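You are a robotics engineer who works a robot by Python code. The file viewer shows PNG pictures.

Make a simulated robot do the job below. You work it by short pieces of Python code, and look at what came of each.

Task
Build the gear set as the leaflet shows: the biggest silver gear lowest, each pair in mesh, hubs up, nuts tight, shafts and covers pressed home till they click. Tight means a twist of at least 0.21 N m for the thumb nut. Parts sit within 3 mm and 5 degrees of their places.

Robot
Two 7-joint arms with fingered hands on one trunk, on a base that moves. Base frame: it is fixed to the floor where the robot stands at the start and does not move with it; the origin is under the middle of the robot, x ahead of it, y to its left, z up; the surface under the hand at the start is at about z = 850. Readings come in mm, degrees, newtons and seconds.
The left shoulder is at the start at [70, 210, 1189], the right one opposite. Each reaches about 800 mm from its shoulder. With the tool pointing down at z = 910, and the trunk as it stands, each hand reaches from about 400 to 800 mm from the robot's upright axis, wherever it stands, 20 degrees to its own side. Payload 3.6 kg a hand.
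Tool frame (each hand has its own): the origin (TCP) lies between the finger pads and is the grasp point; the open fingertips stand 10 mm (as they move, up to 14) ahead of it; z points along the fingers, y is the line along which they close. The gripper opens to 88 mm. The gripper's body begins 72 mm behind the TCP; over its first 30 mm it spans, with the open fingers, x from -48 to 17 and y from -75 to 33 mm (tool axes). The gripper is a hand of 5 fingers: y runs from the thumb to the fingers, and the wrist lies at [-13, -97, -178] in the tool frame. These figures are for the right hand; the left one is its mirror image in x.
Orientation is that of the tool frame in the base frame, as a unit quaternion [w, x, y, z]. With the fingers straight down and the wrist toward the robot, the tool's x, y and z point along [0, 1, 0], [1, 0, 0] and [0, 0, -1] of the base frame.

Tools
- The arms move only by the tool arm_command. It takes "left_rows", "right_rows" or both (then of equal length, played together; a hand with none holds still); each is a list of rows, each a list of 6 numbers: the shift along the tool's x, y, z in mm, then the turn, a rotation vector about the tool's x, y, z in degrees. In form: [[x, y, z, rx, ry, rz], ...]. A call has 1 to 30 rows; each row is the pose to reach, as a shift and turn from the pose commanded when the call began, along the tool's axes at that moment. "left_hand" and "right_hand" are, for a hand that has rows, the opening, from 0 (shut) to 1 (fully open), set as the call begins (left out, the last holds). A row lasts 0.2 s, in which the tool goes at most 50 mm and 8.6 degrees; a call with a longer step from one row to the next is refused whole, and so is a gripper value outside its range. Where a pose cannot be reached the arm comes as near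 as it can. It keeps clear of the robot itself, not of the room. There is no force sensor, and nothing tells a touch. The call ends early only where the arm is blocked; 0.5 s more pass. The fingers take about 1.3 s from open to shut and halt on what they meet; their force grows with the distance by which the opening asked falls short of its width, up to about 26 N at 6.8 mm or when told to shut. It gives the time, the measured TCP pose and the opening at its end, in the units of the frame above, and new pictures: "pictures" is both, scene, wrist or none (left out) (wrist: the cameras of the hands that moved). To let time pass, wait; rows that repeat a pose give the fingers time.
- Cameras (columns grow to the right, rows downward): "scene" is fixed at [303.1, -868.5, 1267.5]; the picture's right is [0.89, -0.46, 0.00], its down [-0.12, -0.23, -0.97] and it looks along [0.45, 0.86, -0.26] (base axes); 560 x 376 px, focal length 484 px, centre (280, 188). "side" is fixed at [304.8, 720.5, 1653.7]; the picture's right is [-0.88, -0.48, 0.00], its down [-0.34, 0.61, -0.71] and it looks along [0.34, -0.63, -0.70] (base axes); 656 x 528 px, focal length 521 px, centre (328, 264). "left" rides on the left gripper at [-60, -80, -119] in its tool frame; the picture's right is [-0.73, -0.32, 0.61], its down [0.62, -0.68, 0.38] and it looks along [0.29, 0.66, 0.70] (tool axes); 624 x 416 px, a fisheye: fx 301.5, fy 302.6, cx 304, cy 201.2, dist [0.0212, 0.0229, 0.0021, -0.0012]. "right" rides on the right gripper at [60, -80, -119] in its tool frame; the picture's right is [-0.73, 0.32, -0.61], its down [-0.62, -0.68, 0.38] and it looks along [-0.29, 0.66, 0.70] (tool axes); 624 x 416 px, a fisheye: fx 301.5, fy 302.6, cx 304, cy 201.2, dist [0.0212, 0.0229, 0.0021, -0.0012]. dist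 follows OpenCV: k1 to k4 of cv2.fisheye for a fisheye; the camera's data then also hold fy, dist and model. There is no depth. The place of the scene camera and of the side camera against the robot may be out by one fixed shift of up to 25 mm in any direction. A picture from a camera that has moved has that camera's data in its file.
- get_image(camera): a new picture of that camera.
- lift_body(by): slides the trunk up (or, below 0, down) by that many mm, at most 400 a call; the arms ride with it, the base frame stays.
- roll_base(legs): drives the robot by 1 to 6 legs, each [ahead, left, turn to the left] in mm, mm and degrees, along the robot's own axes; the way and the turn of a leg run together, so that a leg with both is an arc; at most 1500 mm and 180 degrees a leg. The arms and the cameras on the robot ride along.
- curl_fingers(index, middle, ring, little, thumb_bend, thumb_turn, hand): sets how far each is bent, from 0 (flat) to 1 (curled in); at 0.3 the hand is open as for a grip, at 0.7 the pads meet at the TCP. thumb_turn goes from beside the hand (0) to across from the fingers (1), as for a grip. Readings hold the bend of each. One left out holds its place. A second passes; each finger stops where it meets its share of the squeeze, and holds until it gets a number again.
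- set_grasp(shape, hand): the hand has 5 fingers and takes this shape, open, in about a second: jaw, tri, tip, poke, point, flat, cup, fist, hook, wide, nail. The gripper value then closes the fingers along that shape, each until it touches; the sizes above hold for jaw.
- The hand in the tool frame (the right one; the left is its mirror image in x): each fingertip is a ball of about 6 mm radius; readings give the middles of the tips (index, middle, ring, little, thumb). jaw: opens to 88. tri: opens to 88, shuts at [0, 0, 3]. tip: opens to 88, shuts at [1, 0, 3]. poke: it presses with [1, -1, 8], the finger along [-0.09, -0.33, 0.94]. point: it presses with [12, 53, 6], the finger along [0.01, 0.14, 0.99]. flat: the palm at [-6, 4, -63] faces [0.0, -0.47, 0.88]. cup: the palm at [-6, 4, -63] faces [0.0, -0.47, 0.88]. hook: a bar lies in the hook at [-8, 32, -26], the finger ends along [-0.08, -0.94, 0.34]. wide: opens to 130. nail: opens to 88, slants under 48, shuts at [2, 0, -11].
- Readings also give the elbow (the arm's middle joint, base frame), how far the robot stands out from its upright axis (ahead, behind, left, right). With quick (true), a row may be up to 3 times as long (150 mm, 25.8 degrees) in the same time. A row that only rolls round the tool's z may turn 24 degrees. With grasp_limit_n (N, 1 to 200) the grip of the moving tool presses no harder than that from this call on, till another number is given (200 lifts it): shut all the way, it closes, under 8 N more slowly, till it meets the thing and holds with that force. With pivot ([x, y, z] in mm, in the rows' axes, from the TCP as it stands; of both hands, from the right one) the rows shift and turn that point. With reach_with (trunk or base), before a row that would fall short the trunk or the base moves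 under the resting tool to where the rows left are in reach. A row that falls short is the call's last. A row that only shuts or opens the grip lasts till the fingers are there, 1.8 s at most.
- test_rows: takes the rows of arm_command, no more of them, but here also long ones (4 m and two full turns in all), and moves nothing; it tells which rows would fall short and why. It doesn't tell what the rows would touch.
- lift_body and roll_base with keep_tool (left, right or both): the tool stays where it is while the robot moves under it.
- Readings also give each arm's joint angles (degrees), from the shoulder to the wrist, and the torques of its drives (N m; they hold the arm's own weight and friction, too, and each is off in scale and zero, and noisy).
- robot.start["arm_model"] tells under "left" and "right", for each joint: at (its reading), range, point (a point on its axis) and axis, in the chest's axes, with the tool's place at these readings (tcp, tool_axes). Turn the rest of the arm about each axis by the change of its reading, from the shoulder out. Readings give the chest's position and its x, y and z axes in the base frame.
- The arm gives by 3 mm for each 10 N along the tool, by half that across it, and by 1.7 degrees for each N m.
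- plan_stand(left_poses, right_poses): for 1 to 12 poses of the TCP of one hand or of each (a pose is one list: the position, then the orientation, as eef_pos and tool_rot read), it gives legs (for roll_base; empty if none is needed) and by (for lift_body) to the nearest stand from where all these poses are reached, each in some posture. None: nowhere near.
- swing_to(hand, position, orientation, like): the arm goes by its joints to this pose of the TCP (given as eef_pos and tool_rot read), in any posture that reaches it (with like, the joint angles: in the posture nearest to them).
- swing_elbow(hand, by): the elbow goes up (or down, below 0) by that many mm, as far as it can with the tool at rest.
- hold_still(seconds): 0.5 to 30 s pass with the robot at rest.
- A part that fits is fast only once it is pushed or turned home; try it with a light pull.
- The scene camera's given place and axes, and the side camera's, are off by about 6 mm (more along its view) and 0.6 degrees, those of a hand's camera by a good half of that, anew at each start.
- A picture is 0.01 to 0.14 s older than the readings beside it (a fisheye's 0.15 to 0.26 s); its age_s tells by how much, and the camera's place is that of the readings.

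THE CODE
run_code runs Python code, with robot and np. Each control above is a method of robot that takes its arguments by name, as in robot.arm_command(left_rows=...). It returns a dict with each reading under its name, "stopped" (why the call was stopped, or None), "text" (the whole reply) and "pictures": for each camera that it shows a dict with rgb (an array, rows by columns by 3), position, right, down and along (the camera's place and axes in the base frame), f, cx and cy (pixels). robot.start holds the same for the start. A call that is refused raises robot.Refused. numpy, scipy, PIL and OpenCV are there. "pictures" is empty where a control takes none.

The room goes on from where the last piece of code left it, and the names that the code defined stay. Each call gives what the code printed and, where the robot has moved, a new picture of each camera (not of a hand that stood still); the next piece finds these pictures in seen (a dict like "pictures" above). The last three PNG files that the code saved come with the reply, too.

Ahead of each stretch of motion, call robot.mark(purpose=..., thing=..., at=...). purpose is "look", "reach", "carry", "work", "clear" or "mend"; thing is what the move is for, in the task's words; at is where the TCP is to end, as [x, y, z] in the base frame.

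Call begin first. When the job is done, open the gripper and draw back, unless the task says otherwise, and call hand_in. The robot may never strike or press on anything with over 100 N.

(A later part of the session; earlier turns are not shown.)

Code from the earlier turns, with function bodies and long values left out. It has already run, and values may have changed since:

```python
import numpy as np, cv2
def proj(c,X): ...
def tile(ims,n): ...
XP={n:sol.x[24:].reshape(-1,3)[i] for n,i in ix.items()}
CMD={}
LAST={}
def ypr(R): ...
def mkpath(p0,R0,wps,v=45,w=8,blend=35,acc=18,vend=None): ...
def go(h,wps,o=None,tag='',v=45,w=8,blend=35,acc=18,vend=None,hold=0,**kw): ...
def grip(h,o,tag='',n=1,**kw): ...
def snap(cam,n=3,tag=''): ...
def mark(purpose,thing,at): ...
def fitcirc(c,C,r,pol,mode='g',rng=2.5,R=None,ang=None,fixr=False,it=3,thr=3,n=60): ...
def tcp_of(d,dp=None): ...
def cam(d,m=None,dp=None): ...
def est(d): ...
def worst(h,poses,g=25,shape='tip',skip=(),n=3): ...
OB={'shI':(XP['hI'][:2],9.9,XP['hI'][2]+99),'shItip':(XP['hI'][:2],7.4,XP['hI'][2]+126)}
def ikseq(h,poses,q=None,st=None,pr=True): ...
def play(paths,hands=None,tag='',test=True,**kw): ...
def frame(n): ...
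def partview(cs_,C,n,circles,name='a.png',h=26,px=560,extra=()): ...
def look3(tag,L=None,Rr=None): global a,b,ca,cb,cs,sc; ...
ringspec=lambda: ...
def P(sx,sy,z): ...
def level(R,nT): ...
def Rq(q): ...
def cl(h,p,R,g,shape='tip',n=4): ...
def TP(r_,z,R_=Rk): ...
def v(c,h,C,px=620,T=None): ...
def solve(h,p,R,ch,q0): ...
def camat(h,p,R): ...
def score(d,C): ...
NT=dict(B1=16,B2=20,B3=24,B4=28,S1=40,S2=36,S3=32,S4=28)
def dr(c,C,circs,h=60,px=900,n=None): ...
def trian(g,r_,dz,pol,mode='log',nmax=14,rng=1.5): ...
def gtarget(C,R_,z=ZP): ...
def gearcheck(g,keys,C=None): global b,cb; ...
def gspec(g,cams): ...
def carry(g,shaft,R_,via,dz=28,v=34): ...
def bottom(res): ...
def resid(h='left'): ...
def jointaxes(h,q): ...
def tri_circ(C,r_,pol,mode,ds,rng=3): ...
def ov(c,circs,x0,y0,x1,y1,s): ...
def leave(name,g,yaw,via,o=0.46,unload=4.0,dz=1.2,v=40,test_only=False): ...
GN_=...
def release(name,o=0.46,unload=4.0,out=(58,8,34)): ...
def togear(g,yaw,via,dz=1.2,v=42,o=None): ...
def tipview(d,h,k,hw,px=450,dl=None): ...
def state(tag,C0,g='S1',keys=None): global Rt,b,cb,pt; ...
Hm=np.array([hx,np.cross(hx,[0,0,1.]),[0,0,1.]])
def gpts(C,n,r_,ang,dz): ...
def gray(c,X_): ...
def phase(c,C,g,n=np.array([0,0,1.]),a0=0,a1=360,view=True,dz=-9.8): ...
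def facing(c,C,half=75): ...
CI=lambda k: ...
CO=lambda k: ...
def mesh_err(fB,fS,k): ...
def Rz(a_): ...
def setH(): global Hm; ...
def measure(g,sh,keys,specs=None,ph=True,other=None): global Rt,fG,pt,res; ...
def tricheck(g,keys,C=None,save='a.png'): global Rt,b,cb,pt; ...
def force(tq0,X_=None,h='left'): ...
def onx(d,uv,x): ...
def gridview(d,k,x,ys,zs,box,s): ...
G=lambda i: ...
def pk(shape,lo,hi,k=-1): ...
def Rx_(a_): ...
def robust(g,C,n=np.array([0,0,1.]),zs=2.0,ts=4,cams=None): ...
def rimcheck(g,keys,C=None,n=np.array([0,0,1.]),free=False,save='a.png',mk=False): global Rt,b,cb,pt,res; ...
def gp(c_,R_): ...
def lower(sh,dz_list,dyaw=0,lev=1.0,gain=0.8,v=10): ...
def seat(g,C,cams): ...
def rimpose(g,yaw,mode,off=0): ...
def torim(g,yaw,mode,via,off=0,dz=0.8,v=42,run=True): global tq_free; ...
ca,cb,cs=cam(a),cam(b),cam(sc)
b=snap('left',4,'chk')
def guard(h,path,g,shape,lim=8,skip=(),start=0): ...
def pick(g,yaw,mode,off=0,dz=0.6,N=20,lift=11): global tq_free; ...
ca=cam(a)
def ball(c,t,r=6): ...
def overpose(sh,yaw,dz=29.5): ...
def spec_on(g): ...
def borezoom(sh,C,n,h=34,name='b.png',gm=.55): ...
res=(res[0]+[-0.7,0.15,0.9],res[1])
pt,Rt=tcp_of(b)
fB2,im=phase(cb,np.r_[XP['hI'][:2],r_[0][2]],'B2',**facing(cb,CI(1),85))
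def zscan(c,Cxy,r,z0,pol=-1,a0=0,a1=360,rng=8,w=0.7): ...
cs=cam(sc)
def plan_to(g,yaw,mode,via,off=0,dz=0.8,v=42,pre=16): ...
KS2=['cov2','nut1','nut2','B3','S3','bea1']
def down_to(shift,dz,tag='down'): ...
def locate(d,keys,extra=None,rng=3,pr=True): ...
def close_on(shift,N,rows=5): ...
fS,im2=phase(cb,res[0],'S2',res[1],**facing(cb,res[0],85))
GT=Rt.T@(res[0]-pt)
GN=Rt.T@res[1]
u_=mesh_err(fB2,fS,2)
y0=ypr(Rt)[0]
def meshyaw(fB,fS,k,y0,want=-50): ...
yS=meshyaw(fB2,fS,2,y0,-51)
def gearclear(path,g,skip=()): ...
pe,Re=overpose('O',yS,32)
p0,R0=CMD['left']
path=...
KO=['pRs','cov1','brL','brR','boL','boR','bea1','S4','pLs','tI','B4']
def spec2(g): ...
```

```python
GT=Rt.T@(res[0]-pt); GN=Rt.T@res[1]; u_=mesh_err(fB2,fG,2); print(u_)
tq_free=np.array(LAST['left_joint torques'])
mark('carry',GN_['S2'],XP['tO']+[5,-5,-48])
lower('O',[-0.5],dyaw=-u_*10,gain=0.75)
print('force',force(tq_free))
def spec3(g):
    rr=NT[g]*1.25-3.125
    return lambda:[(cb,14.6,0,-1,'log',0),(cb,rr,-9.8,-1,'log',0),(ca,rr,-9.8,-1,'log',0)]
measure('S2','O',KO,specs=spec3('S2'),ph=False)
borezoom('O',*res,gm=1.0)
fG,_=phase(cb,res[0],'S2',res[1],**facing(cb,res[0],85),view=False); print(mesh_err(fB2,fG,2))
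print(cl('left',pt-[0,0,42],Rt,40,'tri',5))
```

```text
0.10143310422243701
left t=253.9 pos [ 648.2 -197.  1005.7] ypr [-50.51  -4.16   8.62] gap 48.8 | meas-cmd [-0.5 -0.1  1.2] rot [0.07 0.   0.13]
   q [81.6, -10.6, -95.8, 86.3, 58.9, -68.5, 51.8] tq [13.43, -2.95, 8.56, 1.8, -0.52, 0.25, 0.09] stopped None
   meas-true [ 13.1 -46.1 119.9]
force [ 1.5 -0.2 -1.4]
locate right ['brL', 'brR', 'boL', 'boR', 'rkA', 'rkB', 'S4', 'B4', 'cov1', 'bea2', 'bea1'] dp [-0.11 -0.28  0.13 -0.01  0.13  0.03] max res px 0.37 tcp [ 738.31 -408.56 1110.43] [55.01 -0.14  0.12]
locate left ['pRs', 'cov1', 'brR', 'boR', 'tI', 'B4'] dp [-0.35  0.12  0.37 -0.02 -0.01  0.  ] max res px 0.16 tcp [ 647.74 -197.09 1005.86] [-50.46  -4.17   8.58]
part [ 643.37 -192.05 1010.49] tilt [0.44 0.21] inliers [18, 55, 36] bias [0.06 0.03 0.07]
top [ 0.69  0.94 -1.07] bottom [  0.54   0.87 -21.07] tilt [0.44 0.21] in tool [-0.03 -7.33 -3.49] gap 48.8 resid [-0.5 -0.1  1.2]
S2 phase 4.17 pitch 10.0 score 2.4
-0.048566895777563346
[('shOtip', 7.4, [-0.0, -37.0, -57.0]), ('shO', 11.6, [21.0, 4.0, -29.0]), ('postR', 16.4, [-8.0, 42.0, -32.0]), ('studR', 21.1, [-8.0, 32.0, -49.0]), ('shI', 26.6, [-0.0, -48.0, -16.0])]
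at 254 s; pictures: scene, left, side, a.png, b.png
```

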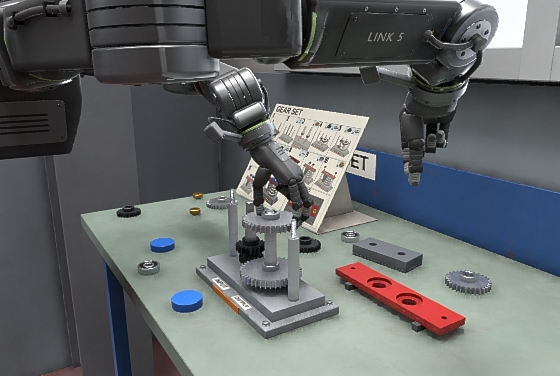

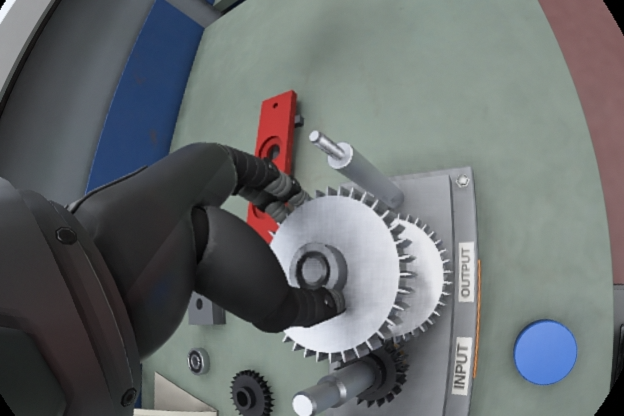

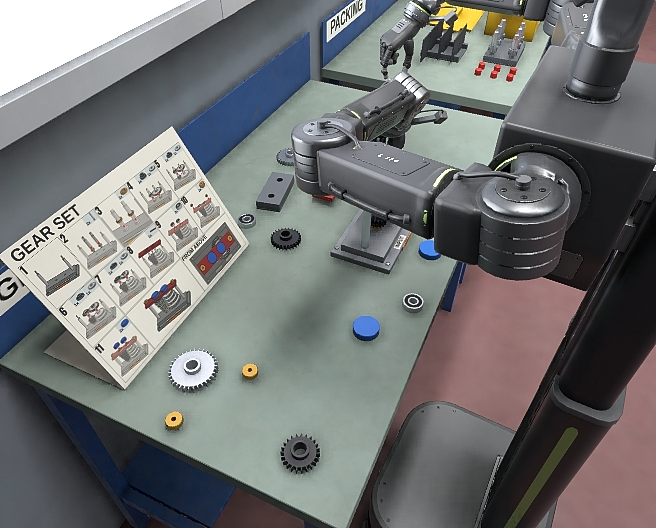

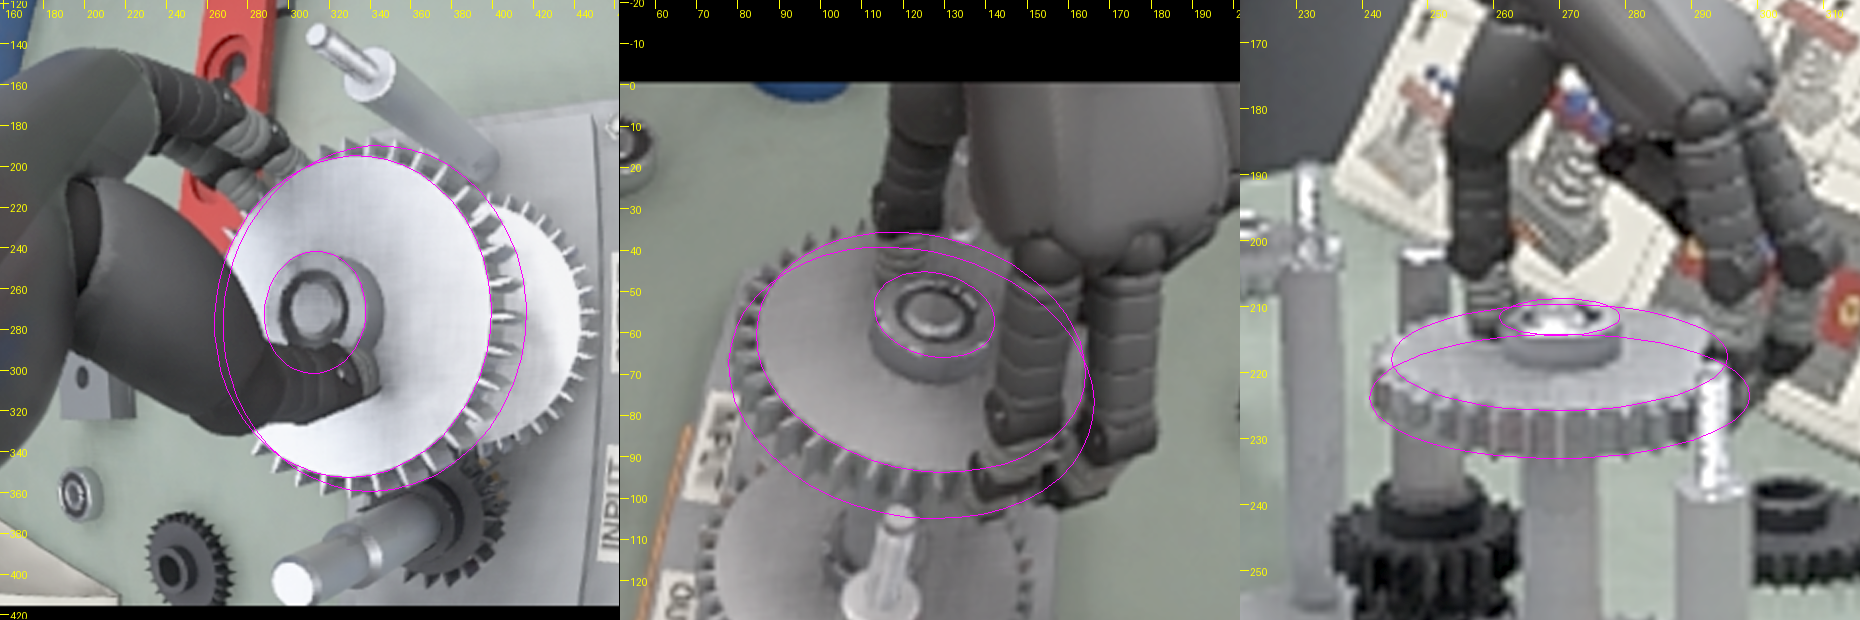

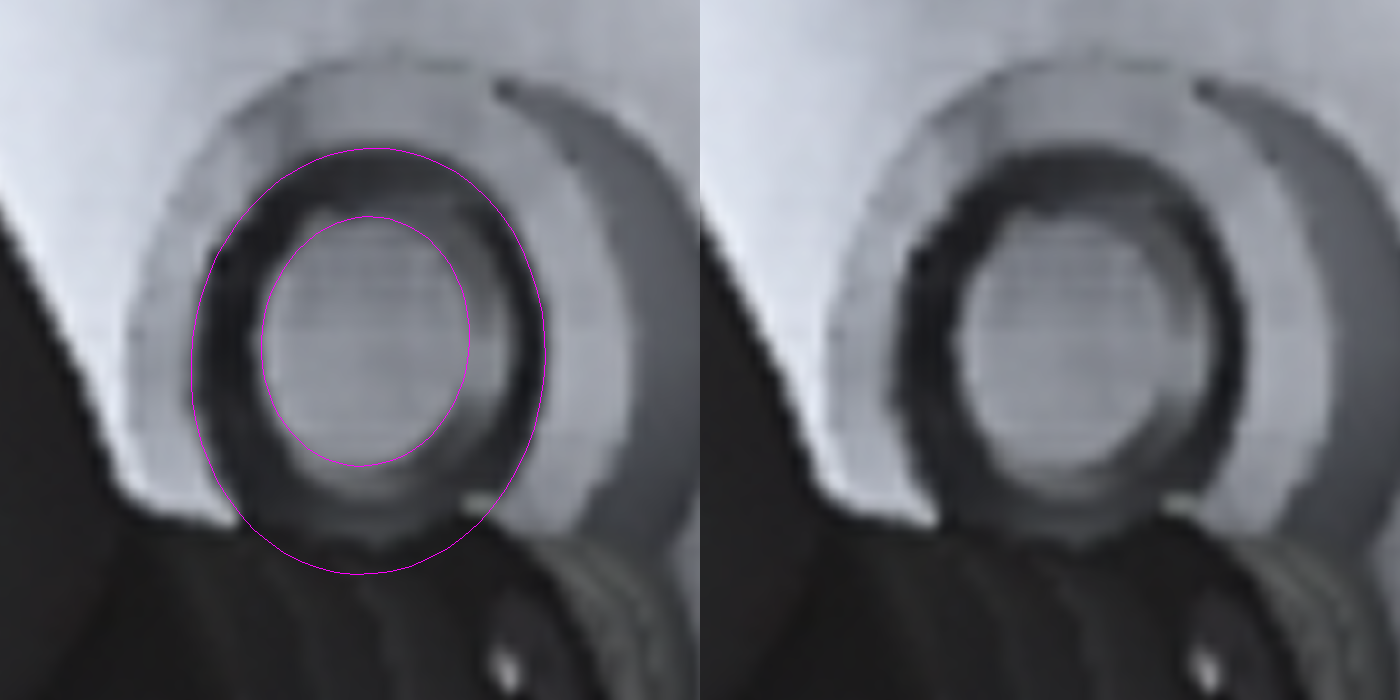

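```python
GT=Rt.T@(res[0]-pt); GN=Rt.T@res[1]
lower('O',[-4,-39],dyaw=0.3,gain=0.85,v=9)
print('force',force(tq_free),'resid',resid().round(1),LAST['left_fingertips'])
measure('S2','O',KO,specs=spec3('S2'),ph=False)
fG,_=phase(cb,res[0],'S2',res[1],**facing(cb,res[0],85),view=False); print(mesh_err(fB2,fG,2))
print(cl('left',pt,Rt,26,'tri',5),cl('left',pt,Rt,47,'tri',5))
```

```text
left t=255.6 pos [ 648.3 -198.   968.8] ypr [-50.37  -3.59   8.7 ] gap 48.1 | meas-cmd [ 0.1 -0.3  2.3] rot [-0.09 -0.14 -0.11]
   q [73.9, -10.9, -95.3, 83.9, 51.5, -69.0, 49.7] tq [12.91, -2.98, 8.14, 1.84, -0.84, 0.25, 0.0] stopped None
   meas-true [ 15.4 -48.1 120.9]
force [ 0.3  0.6 -0.3] resid [ 0.1 -0.3  2.3] [[-8.2, 38.8, 4.0], [8.0, 40.7, 2.7], [20.7, -2.9, -54.5], [31.5, -5.2, -58.8], [-0.2, -26.2, 1.9]]
locate right ['brL', 'brR', 'boL', 'boR', 'rkA', 'rkB', 'S4', 'B4', 'cov1', 'bea2', 'bea1'] dp [-0.08 -0.34  0.16 -0.03  0.12  0.03] max res px 0.3 tcp [ 738.05 -408.53 1110.61] [55.01 -0.13  0.1 ]
locate left ['pRs', 'cov1', 'brR', 'boR', 'B4'] dp [-0.13  0.48  0.59  0.02 -0.04 -0.04] max res px 0.14 tcp [ 647.6  -197.8   969.31] [-50.41  -3.51   8.79]
part [ 642.92 -192.82  974.01] tilt [0.88 0.33] inliers [13, 53, 35] bias [ 0.05  0.02 -0.19]
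top [  0.24   0.17 -37.55] bottom [-6.000e-02  5.000e-02 -5.754e+01] tilt [0.88 0.33] in tool [-0.26 -7.47 -3.59] gap 48.1 resid [ 0.1 -0.3  2.3]
S2 phase 4.33 pitch 10.0 score 2.37
-0.03190022911089763
[('shO', 3.1, [-0.0, -26.0, 3.0]), ('shOtip', 4.8, [-0.0, -36.0, -39.0]), ('postR', 17.1, [-8.0, 37.0, -28.0]), ('studR', 20.9, [-8.0, 28.0, -53.0]), ('shI', 35.0, [-0.0, -34.0, -16.0])] [('shOtip', 9.6, [21.0, -1.0, -43.0]), ('shO', 14.5, [21.0, 4.0, -29.0]), ('postR', 15.8, [-8.0, 45.0, -32.0]), ('studR', 19.6, [-8.0, 33.0, -51.0]), ('shI', 25.8, [-0.0, -53.0, -11.0])]
at 256 s; pictures: scene, left, side, a.png
```

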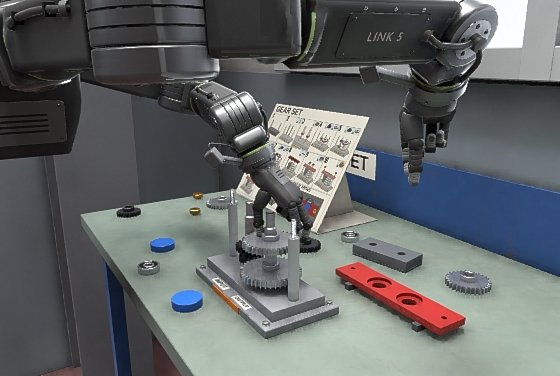

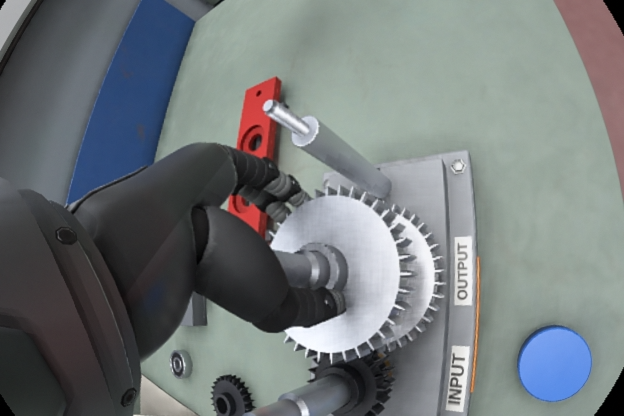

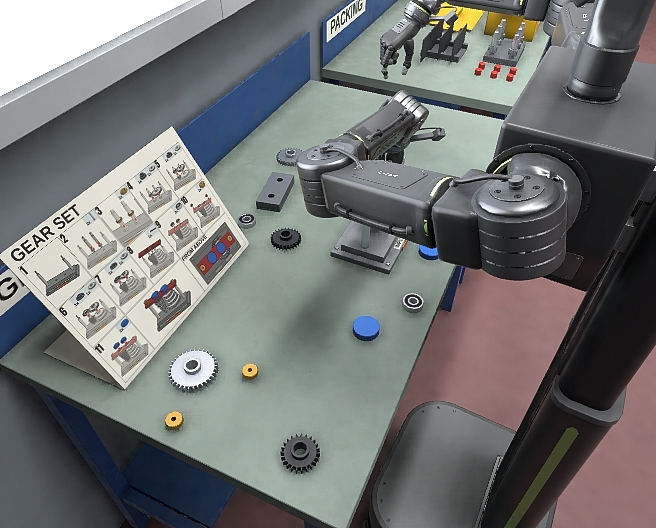

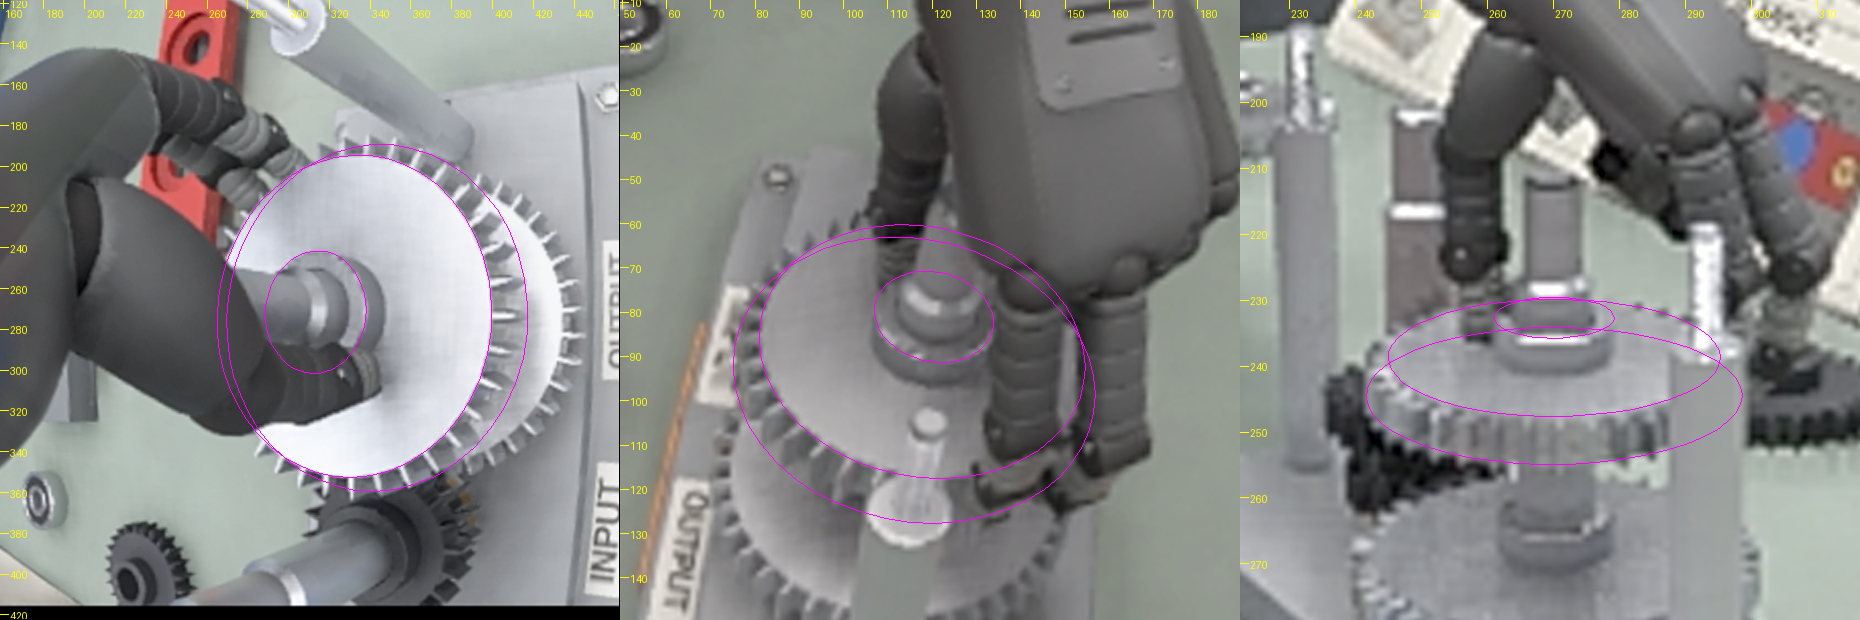

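```python
p0,R0=CMD['left']
go('left',[(p0+[0,0,-8],R0)],None,'down',v=9,acc=5)
print('force',force(tq_free),'resid',resid().round(1))
mark('clear',GN_['S2'],p0+[0,0,75])
grip('left',0.93,'release')
def seatcheck(k,keys,fB=None):
    global pt,Rt
    look3('seat',L=keys); pt,Rt=tcp_of(b); g='S%d'%k
    r_=seat(g,CO(k-1),[cb,ca]); C=np.r_[XP['hO'][:2],r_[0][2]]
    fS,im=phase(cb,C,g,**facing(cb,C,85)); fB,im2=phase(cb,CI(k-1),'B%d'%k,**facing(cb,CI(k-1),80)); print('mesh',round(mesh_err(fB,fS,k),2))
    partview([cb,ca,cs],CO(k-1),np.array([0,0,1.]),[(15,0),(NT[g]*1.25-3.125,-9.8),(NT[g]*1.25+2.5,-22)],'a.png',h=85,px=620)
    tile([im,im2],2).save('b.png')
seatcheck(2,KO)
```

```text
left t=256.4 pos [ 649.  -197.8  959.5] ypr [-50.25  -3.49   8.73] gap 48.1 | meas-cmd [ 0.8 -0.1  1. ] rot [-0.05 -0.26 -0.01]
   q [73.0, -11.0, -95.9, 83.2, 50.6, -68.3, 49.7] tq [12.83, -4.14, 7.82, 1.82, -0.81, 0.44, 0.01] stopped None
   meas-true [ 16.4 -48.3 119.6]
force [0.6 1.9 0.3] resid [ 0.8 -0.1  1. ]
left t=258.1 pos [ 648.1 -199.3  958.7] ypr [-50.48  -3.58   8.7 ] gap 80.9 | meas-cmd [-0.1 -1.6  0.2] rot [-0.09 -0.14 -0.22]
   q [72.9, -11.1, -96.0, 83.0, 50.6, -68.2, 49.5] tq [11.41, -3.21, 6.23, 1.94, -0.31, 0.12, 0.02] stopped None
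locate right ['brL', 'brR', 'boL', 'boR', 'rkA', 'rkB', 'S4', 'B4', 'cov1', 'bea2', 'bea1'] dp [-0.05 -0.34  0.11 -0.02  0.14  0.05] max res px 0.71 tcp [ 738.08 -408.43 1110.57] [55.03 -0.14  0.11]
locate left ['pRs', 'cov1', 'boL', 'boR', 'B4'] dp [ 0.08  0.91  0.24  0.04 -0.08  0.03] max res px 0.21 tcp [ 647.34 -198.15  959.39] [-50.36  -3.5    8.8 ]
part [ 642.41 -192.51  942.35] tilt [-0.42  0.38] inliers [32, 37, 25] bias [0.11 0.04 0.04]
S2 off seat [-0.27  0.48  0.  ]
S2 phase 5.17 pitch 10.0 score 1.99
B2 phase 10.2 pitch 18.0 score 0.75
mesh 0.0
at 258 s; pictures: scene, left, side, a.png, b.png
```

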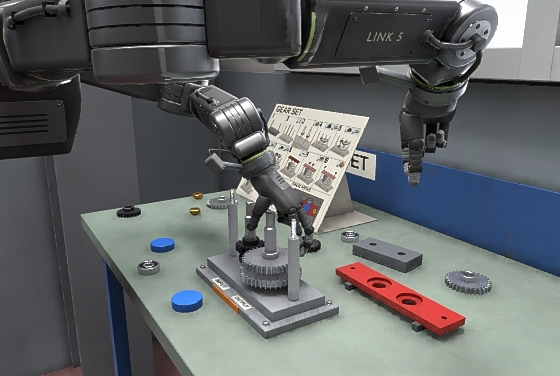

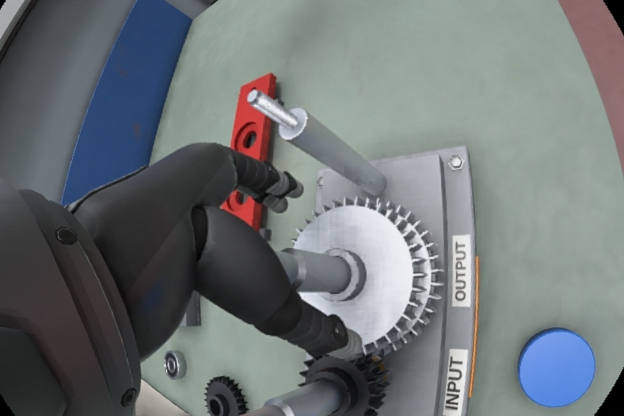

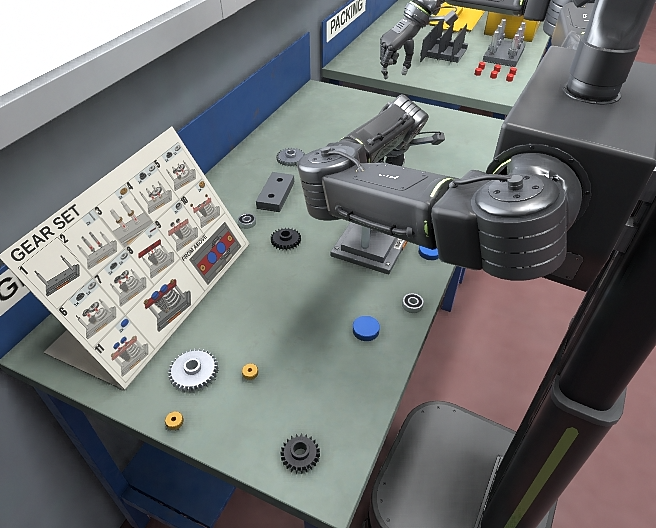

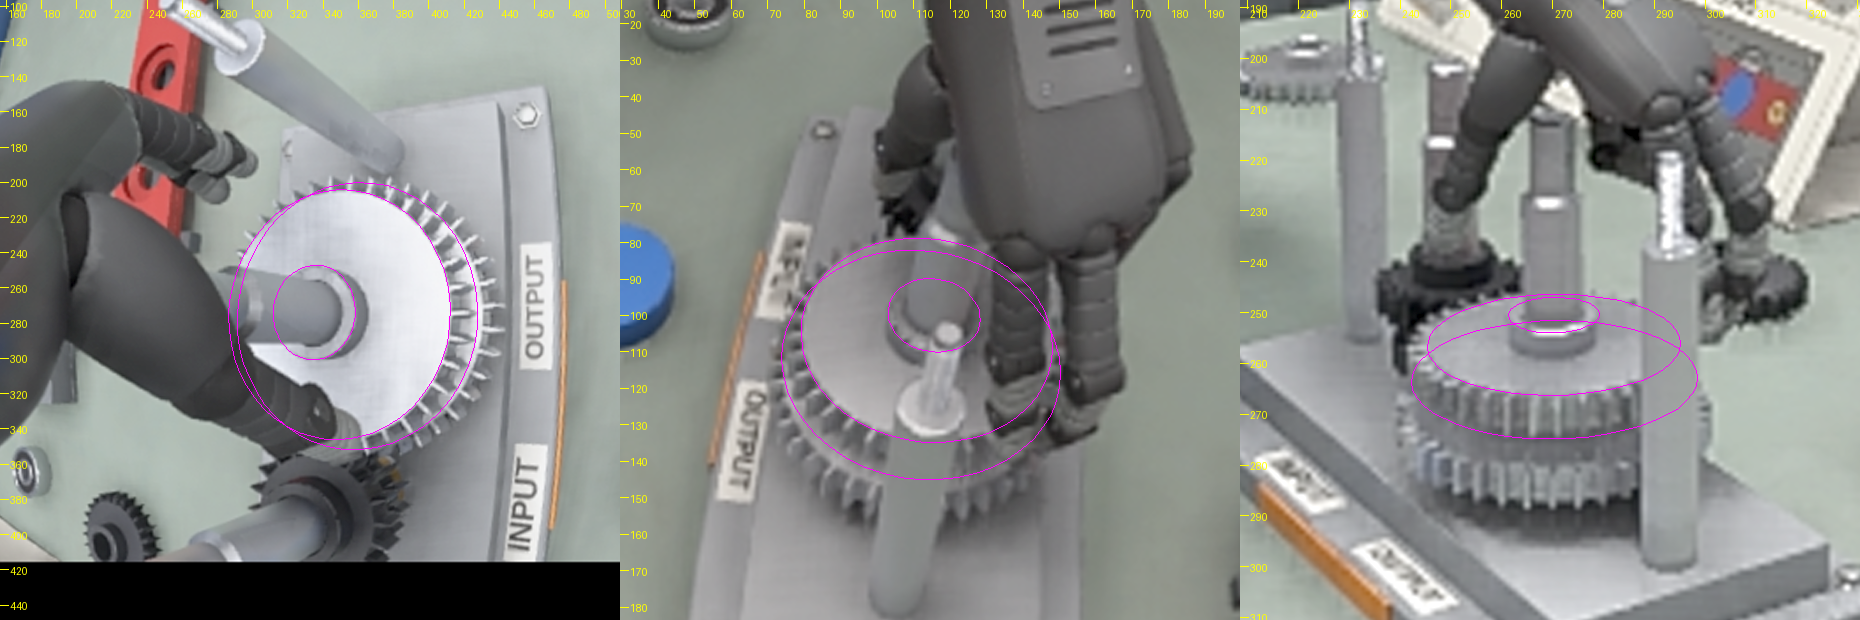

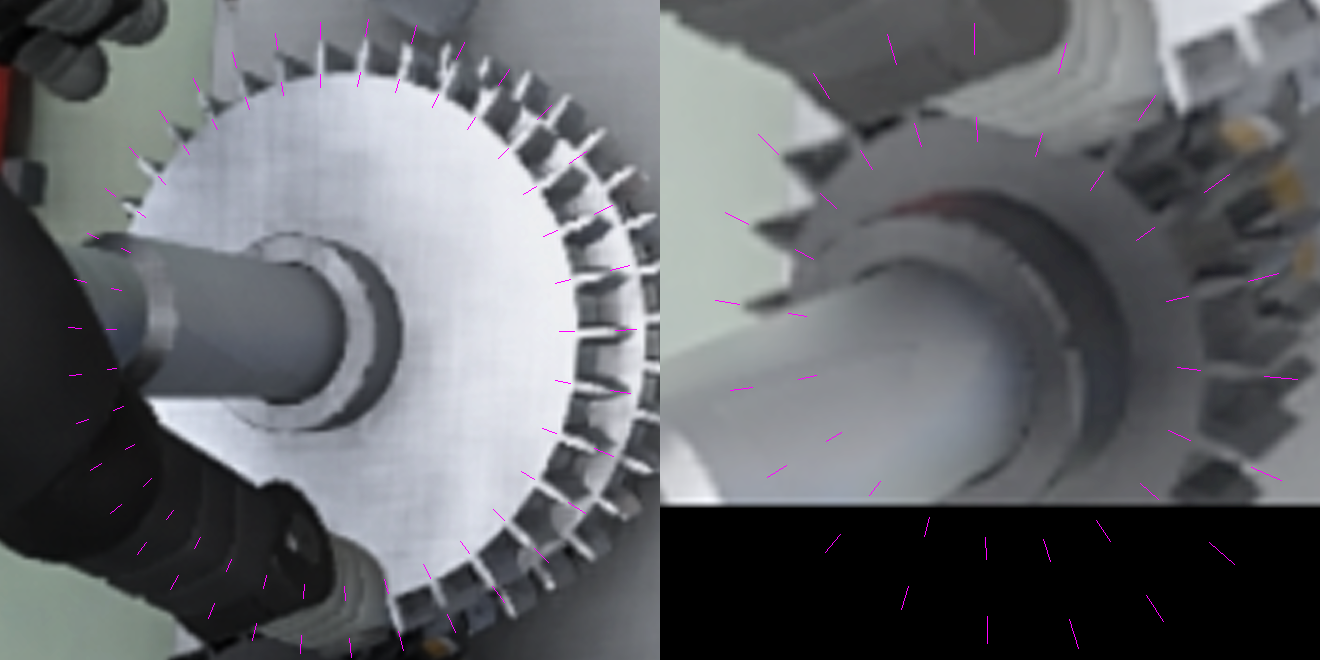

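```python
OB['S2']=(XP['hO'][:2],47.5,884.35+48.3)
est(b); p0,R0=CMD['left']
for yaw in(-50,-35):
    path,p,Rg,o=plan_to('B3',yaw,'H',lambda Rg:[(p0+[0,0,88],R0),(np.array([645,-20,1052.]),R0),(np.array([635,170,1000.]),Rg),(np.array([560,365,945.]),Rg)],v=46)
    print(yaw,len(path),p.round(1),o,ypr(Rg),worst('left',path[:3],46,'tri',n=3),worst('left',path[3:],46,'tri',n=4))
    ikseq('left',path[3::3]+[(p,Rg)]);
```

```text
-50 21 [526.7 404.1 867.8] 0.6136363636363636 [-50.          -7.86302447   9.3832887 ] [('shOtip', np.float64(9.3), 0, [21.0, -1.0, -43.0]), ('shO', np.float64(13.7), 0, [21.0, 4.0, -29.0]), ('postR', np.float64(15.4), 0, [-8.0, 45.0, -32.0])] [('table', np.float64(12.4), 17, [-7.0, 46.0, 3.0]), ('shOtip', np.float64(27.6), 1, [-7.0, 46.0, 3.0]), ('studL', np.float64(30.8), 4, [-7.0, 46.0, 3.0]), ('studR', np.float64(33.4), 0, [-7.0, 46.0, 3.0])]
    [ 647. -190. 1041.] [ 80.  -9. -89.  89.  58. -76.  49.] err 0.0 margin 5.0 elbow [ 619.  157. 1224.] wrist [ 607. -135. 1232.]
    [ 646.  -60. 1051.] [ 81.  15. -87. 115.  59. -78.  50.] err 0.0 margin 3.0 elbow [ 625.  286. 1226.] wrist [ 606.   -5. 1242.]
    [ 640.   74. 1026.] [ 78.  42. -89. 130.  61. -71.  40.] err 0.0 margin 10.0 elbow [ 568.  418. 1221.] wrist [ 607.  127. 1219.]
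    [622. 205. 990.] [ 74.  69. -92. 135.  65. -59.  20.] err 0.0 margin 9.0 elbow [ 458.  511. 1233.] wrist [ 595.  256. 1185.]
    [574. 329. 955.] [ 68.  93. -97. 133.  74. -44.  -9.] err 0.0 margin 11.0 elbow [ 334.  544. 1266.] wrist [ 547.  381. 1149.]
    [527. 404. 910.] [  64.  103. -105.  125.   85.  -32.  -34.] err 0.0 margin 19.0 elbow [ 285.  541. 1284.] wrist [ 500.  455. 1105.]
    [527. 404. 868.] [  61.   97. -110.  120.   82.  -25.  -32.] err 0.0 margin 24.0 elbow [ 312.  544. 1269.] wrist [ 500.  456. 1062.]
-35 21 [527.9 405.3 867.8] 0.6136363636363636 [-35.         -10.04032011   7.01187167] [('shOtip', np.float64(9.3), 0, [21.0, -1.0, -43.0]), ('shO', np.float64(13.7), 0, [21.0, 4.0, -29.0]), ('postR', np.float64(15.4), 0, [-8.0, 45.0, -32.0])] [('table', np.float64(12.4), 17, [-7.0, 46.0, 3.0]), ('shOtip', np.float64(27.6), 1, [-7.0, 46.0, 3.0]), ('studL', np.float64(31.0), 4, [-7.0, 46.0, 3.0]), ('studR', np.float64(33.4), 0, [-7.0, 46.0, 3.0])]
    [ 647. -190. 1041.] [ 80.  -9. -89.  89.  58. -76.  49.] err 0.0 margin 5.0 elbow [ 619.  157. 1224.] wrist [ 607. -135. 1232.]
    [ 646.  -60. 1051.] [ 81.  15. -87. 115.  59. -78.  50.] err 0.0 margin 3.0 elbow [ 625.  286. 1226.] wrist [ 606.   -5. 1242.]
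    [ 640.   75. 1026.] [ 77.  41. -88. 131.  58. -74.  49.] err 0.0 margin 7.0 elbow [ 570.  414. 1219.] wrist [ 600.  123. 1219.]
    [622. 205. 990.] [ 72.  68. -92. 137.  57. -63.  40.] err 0.0 margin 7.0 elbow [ 460.  510. 1230.] wrist [ 582.  248. 1184.]
    [574. 329. 955.] [ 67.  94. -97. 136.  62. -44.  14.] err 0.0 margin 8.0 elbow [ 329.  544. 1267.] wrist [ 534.  372. 1149.]
    [528. 405. 910.] [  60.  104. -104.  128.   70.  -28.   -7.] err 0.0 margin 16.0 elbow [ 282.  541. 1289.] wrist [ 489.  448. 1105.]
    [528. 405. 868.] [  59.   98. -109.  122.   61.  -22.    0.] err 0.0 margin 22.0 elbow [ 308.  544. 1272.] wrist [ 489.  448. 1062.]
at 258 s; pictures: none, as the robot has not moved
```

```python
path,p,Rg,o=plan_to('B3',-45,'H',lambda Rg:[(p0+[0,0,86],R0),(np.array([645,-20,1048.]),Rg),(np.array([635,170,1000.]),Rg),(np.array([560,365,945.]),Rg)],v=46)
o+=0.04
guard('left',path,46,'tri',8); guard('left',path,o*44+6,'tri',6); guard('left',path,o*44+6,'tri',12,start=3)
mark('reach',GN_['B3'],p)
play({'left':path},{'left':o},'to B3'); tq_free=np.array(LAST['left_joint torques'])
KB3=['cov2','nut1','nut2','S3']
im=rimcheck('B3',KB3)
```

```text
clear [('shOtip', np.float64(9.3), 0, [21.0, -1.0, -43.0]), ('table', np.float64(12.4), 20, [-7.0, 46.0, 3.0]), ('shO', np.float64(13.7), 0, [21.0, 4.0, -29.0]), ('postR', np.float64(15.4), 0, [-8.0, 45.0, -32.0])]
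clear [('shOtip', np.float64(8.3), 0, [-0.0, -39.0, -48.0]), ('shO', np.float64(11.7), 0, [-0.0, -35.0, 3.0]), ('table', np.float64(14.8), 20, [-7.0, 35.0, 3.0]), ('postR', np.float64(15.9), 0, [-8.0, 41.0, -28.0])]
clear [('table', np.float64(14.8), 17, [-7.0, 35.0, 3.0]), ('shOtip', np.float64(25.1), 1, [-7.0, 35.0, 3.0]), ('studL', np.float64(26.6), 4, [-7.0, 35.0, 3.0]), ('shItip', np.float64(27.0), 2, [-7.0, 35.0, 3.0])]
left t=263.6 pos [526.7 403.4 881.8] ypr [-45.21  -8.3    8.45] gap 58.6 | meas-cmd [-0.4 -1.1 -2. ] rot [-0.24 -0.32 -0.23]
   q [71.8, 100.7, -117.0, 123.2, 77.3, -27.8, -24.6] tq [2.11, 2.12, 4.52, 1.99, -0.03, 0.18, 0.06] stopped None
   meas-true [  9.7 -53.9  84.2]
locate left ['nut1'] dp [ 0.27  2.53  0.05  0.   -0.01  0.11] max res px 0.21 tcp [527.27 405.39 882.47] [-45.11  -8.29   8.53]
part [522.53 408.77 872.39] tilt [0.49 0.2 ] inliers [55, 42, 27, 2] bias [-0.    0.14 -0.02 -0.08]
in tool [-1.   -3.53 11.05] n [0.5 0.2] | tips (r,x,h over bottom) [(39.7, -6.4, 18.8), (40.2, 8.0, 19.4), (23.6, 21.7, 78.5), (31.9, 30.6, 82.6), (29.4, 1.0, 34.5)] gap 58.6 vis-cmd [ 0.2  0.9 -1.3]
at 264 s; pictures: scene, left, side, a.png
```

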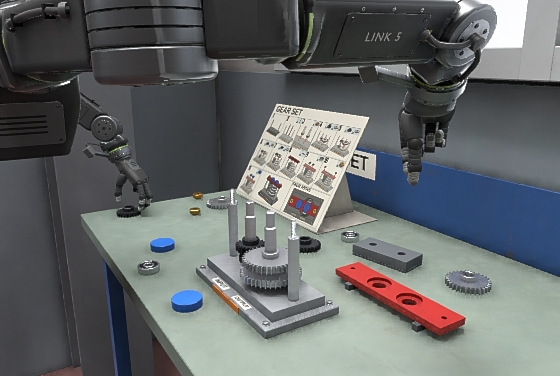

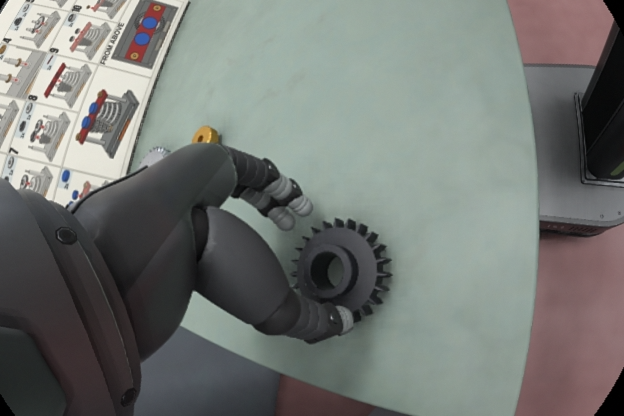

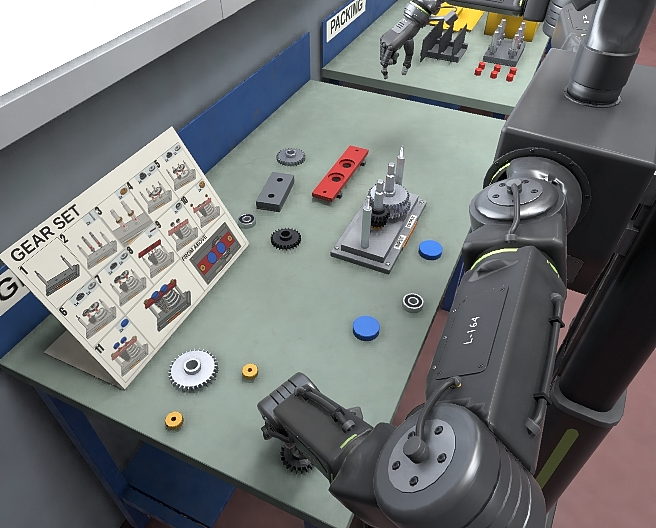

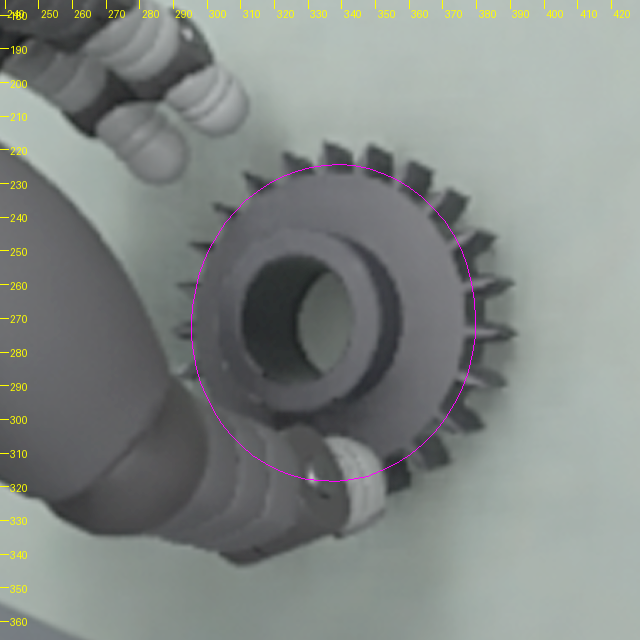

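```python
def count(c,C,g,Ns,a0,a1,n=np.array([0,0,1.])):
    N0=NT[g]; out=[]
    for N in Ns:
        NT[g]=N
        import io,contextlib
        s=io.StringIO()
        with contextlib.redirect_stdout(s): phase(c,C,g,n,a0=a0,a1=a1,view=False)
        out.append((N,s.getvalue().split()[-1]))
    NT[g]=N0; print(g,out)
f=fitcirc(cb,res[0]-[0,0,9.8],25.6,-1,'log',2); print(f['r'],f['share'],f['C'])
count(cb,res[0],'B3',range(21,27),**facing(cb,res[0],100))
sd=snap('side',6,'cnt'); cd=cam(sd)
for g in('S3','B4','S4'):
    for nm,c in(('side',cd),('right',ca)):
        u=proj(c,XP[g])
        if 20<u[0]<c['rgb'].shape[1]-20 and 20<u[1]<c['rgb'].shape[0]-20:
            f=fitcirc(c,XP[g]-[0,0,9.8],NT[g]*1.25-3.125,-1,'log',3); print(g,nm,None if f is None else (round(f['r'],2),round(f['share'],2)))
            count(c,XP[g],g,range(NT[g]-2,NT[g]+3),0,360)
```

```text
25.552705274312785 0.55 [522.90889715 408.6524546  862.58873357]
B3 [(21, '0.05'), (22, '1.14'), (23, '0.73'), (24, '0.31'), (25, '0.5'), (26, '0.11')]
S3 side (np.float64(38.46), np.float64(0.9))
S3 [(30, '0.0'), (31, '-0.04'), (32, '0.16'), (33, '1.45'), (34, '0.07')]
B4 side (np.float64(30.44), np.float64(0.63))
B4 [(24, '0.07'), (25, '0.25'), (26, '0.35'), (27, '0.09'), (28, '0.16')]
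B4 right (np.float64(29.16), np.float64(0.55))
B4 [(24, '0.05'), (25, '0.21'), (26, '-0.04'), (27, '0.09'), (28, '0.04')]
S4 side (np.float64(34.0), np.float64(0.65))
S4 [(28, '-0.05'), (29, '0.03'), (30, '-0.0'), (31, '0.03'), (32, '-0.04')]
S4 right (np.float64(34.28), np.float64(0.4))
S4 [(28, '-0.07'), (29, '0.01'), (30, '0.06'), (31, '0.0'), (32, '-0.01')]
at 264 s; pictures: none, as the robot has not moved
```

```python
NT['B3']=23; NT['S3']=33
im=rimcheck('B3',KB3)
count(cb,res[0],'B3',range(21,26),**facing(cb,res[0],100))
_,im2=phase(cb,res[0],'B3',**facing(cb,res[0],100)); im2.save('b.png')
```

```text
locate left ['nut1'] dp [ 0.27  2.52  0.05  0.   -0.01  0.11] max res px 0.21 tcp [527.28 405.38 882.47] [-45.11  -8.29   8.53]
part [522.7  408.73 872.27] tilt [-0.06  0.35] inliers [58, 42, 27, 28] bias [-0.05  0.23 -0.38 -0.47]
in tool [-0.91 -3.37 11.15] n [ 0.2 -0.3] | tips (r,x,h over bottom) [(39.6, -6.5, 18.6), (40.1, 7.9, 19.2), (23.5, 21.6, 78.4), (31.8, 30.5, 82.5), (29.5, 0.9, 34.9)] gap 58.6 vis-cmd [ 0.2  0.9 -1.3]
B3 [(21, '0.07'), (22, '1.05'), (23, '0.82'), (24, '0.22'), (25, '0.54')]
B3 phase 0.0 pitch 15.65 score 0.82
at 264 s; pictures: a.png, b.png
```

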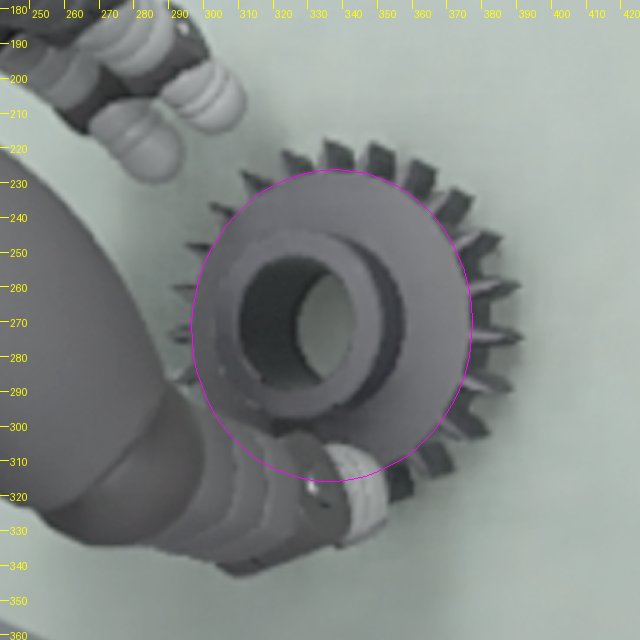

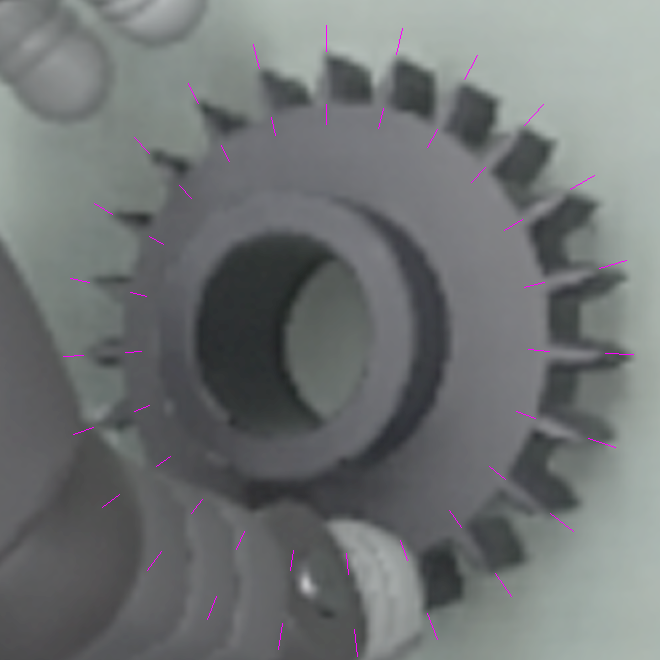

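```python
XP['B3']=np.r_[res[0][:2],872.4]
def down_to(shift,dz,dp=0,tag='down'):
    p0,R0=CMD['left']; s=shift[0]*Hm[0]+shift[1]*Hm[1]; R1=R0@Rx_(dp)
    go('left',[(p0+s+[0,0,-dz*0.4],R1),(p0+s+[0,0,-dz],R1)],None,tag,v=10,acc=5,blend=3)
    print('resid',resid().round(1),'force',force(tq_free))
down_to((-0.8,-0.3),14.6,-1.2)
im=rimcheck('B3',KB3)
```

```text
left t=264.7 pos [526.  404.2 866.8] ypr [-45.12  -7.76   7.69] gap 58.6 | meas-cmd [-0.3  0.1 -2.4] rot [-0.14 -0.04 -0.11]
   q [70.4, 98.8, -118.8, 120.8, 78.2, -23.4, -26.1] tq [1.34, 2.46, 4.15, 1.93, -0.04, 0.29, 0.05] stopped None
   meas-true [ 10.4 -53.4  83.8]
resid [-0.3  0.1 -2.4] force [-0.3  0.2  1.5]
locate left ['nut1'] dp [ 0.8   0.85  1.16 -0.03 -0.07  0.11] max res px 0.37 tcp [527.1  404.64 868.1 ] [-45.1   -7.68   7.62]
part [523.22 408.3  870.73] tilt [-0.15  0.01] inliers [60, 22, 25, 30] bias [ 0.03  0.47 -0.68 -0.06]
in tool [-0.17 -5.73 -1.58] n [-0.1 -0.1] | tips (r,x,h over bottom) [(39.7, -7.2, 6.6), (39.9, 7.2, 7.0), (22.5, 21.1, 65.5), (31.0, 30.0, 69.5), (29.9, 0.2, 21.3)] gap 58.6 vis-cmd [ 0.8  0.5 -1.1]
at 265 s; pictures: scene, left, side, a.png
```

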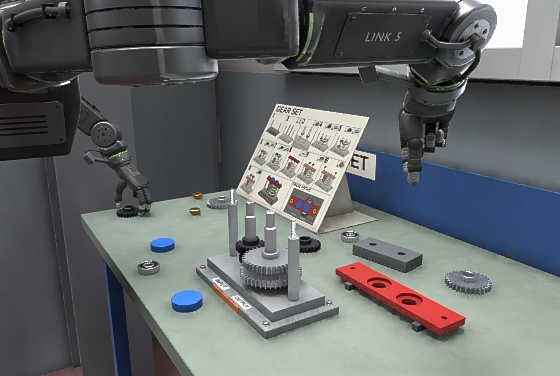

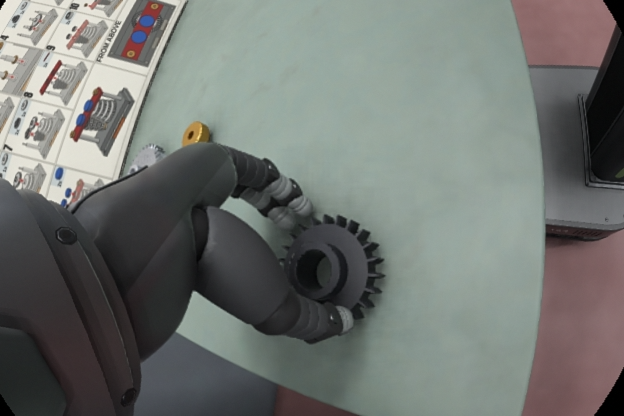

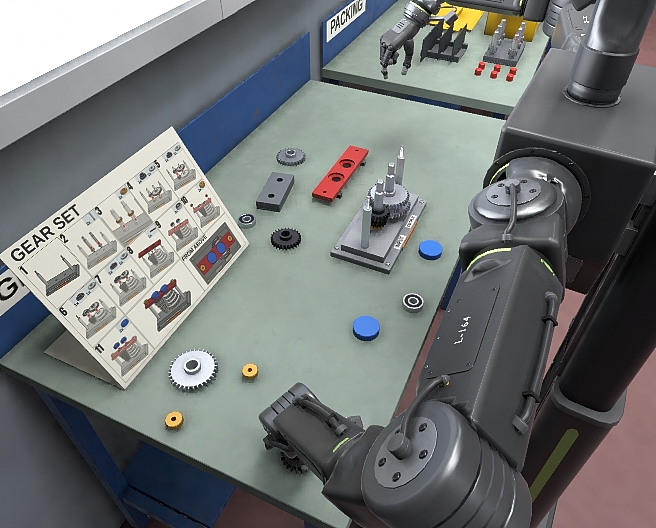

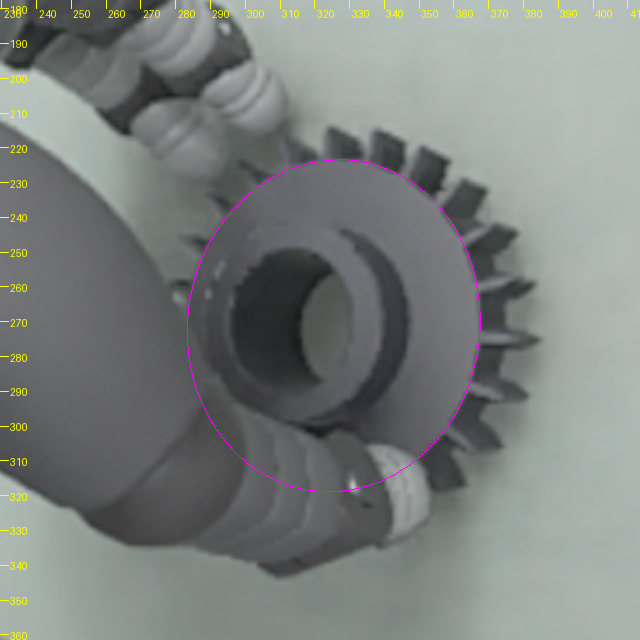

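```python
close_on((0,0,-0.6),22,rows=6)
grip('left',None,'settle',n=1)
print(LAST['left_finger_gap'],LAST['left_fingertips'])
im=rimcheck('B3',KB3,res[0],free=True)
```

```text
left t=267.0 pos [525.7 403.7 866.7] ypr [-45.27  -7.51   7.43] gap 33.6 | meas-cmd [-0.6 -0.4 -1.9] rot [-0.43 -0.28 -0.25]
   q [70.3, 98.8, -118.9, 120.8, 78.2, -23.1, -26.1] tq [1.09, 2.62, 3.36, 2.34, 0.11, -0.11, 0.02] stopped None
   meas-true [ 10.2 -53.9  84.3]
33.6 [[-7.9, 24.1, 2.5], [8.8, 24.5, 3.4], [21.1, -5.6, -54.0], [29.9, -5.8, -59.3], [0.3, -26.2, 3.6]] force [2.  0.4 0.3]
Traceback (most recent call last):
  File "code184", line 2, in <module>
    grip('left',None,'settle',n=1)
    ~~~~^^^^^^^^^^^^^^^^^^^^^^^^^^
  File "code65", line 6, in play
    try: return _play(paths,hands,tag,test,**kw)
                ~~~~~^^^^^^^^^^^^^^^^^^^^^^^^^^^
TypeError: float() argument must be a string or a real number, not 'NoneType'
at 267 s; pictures: scene, left, side
```

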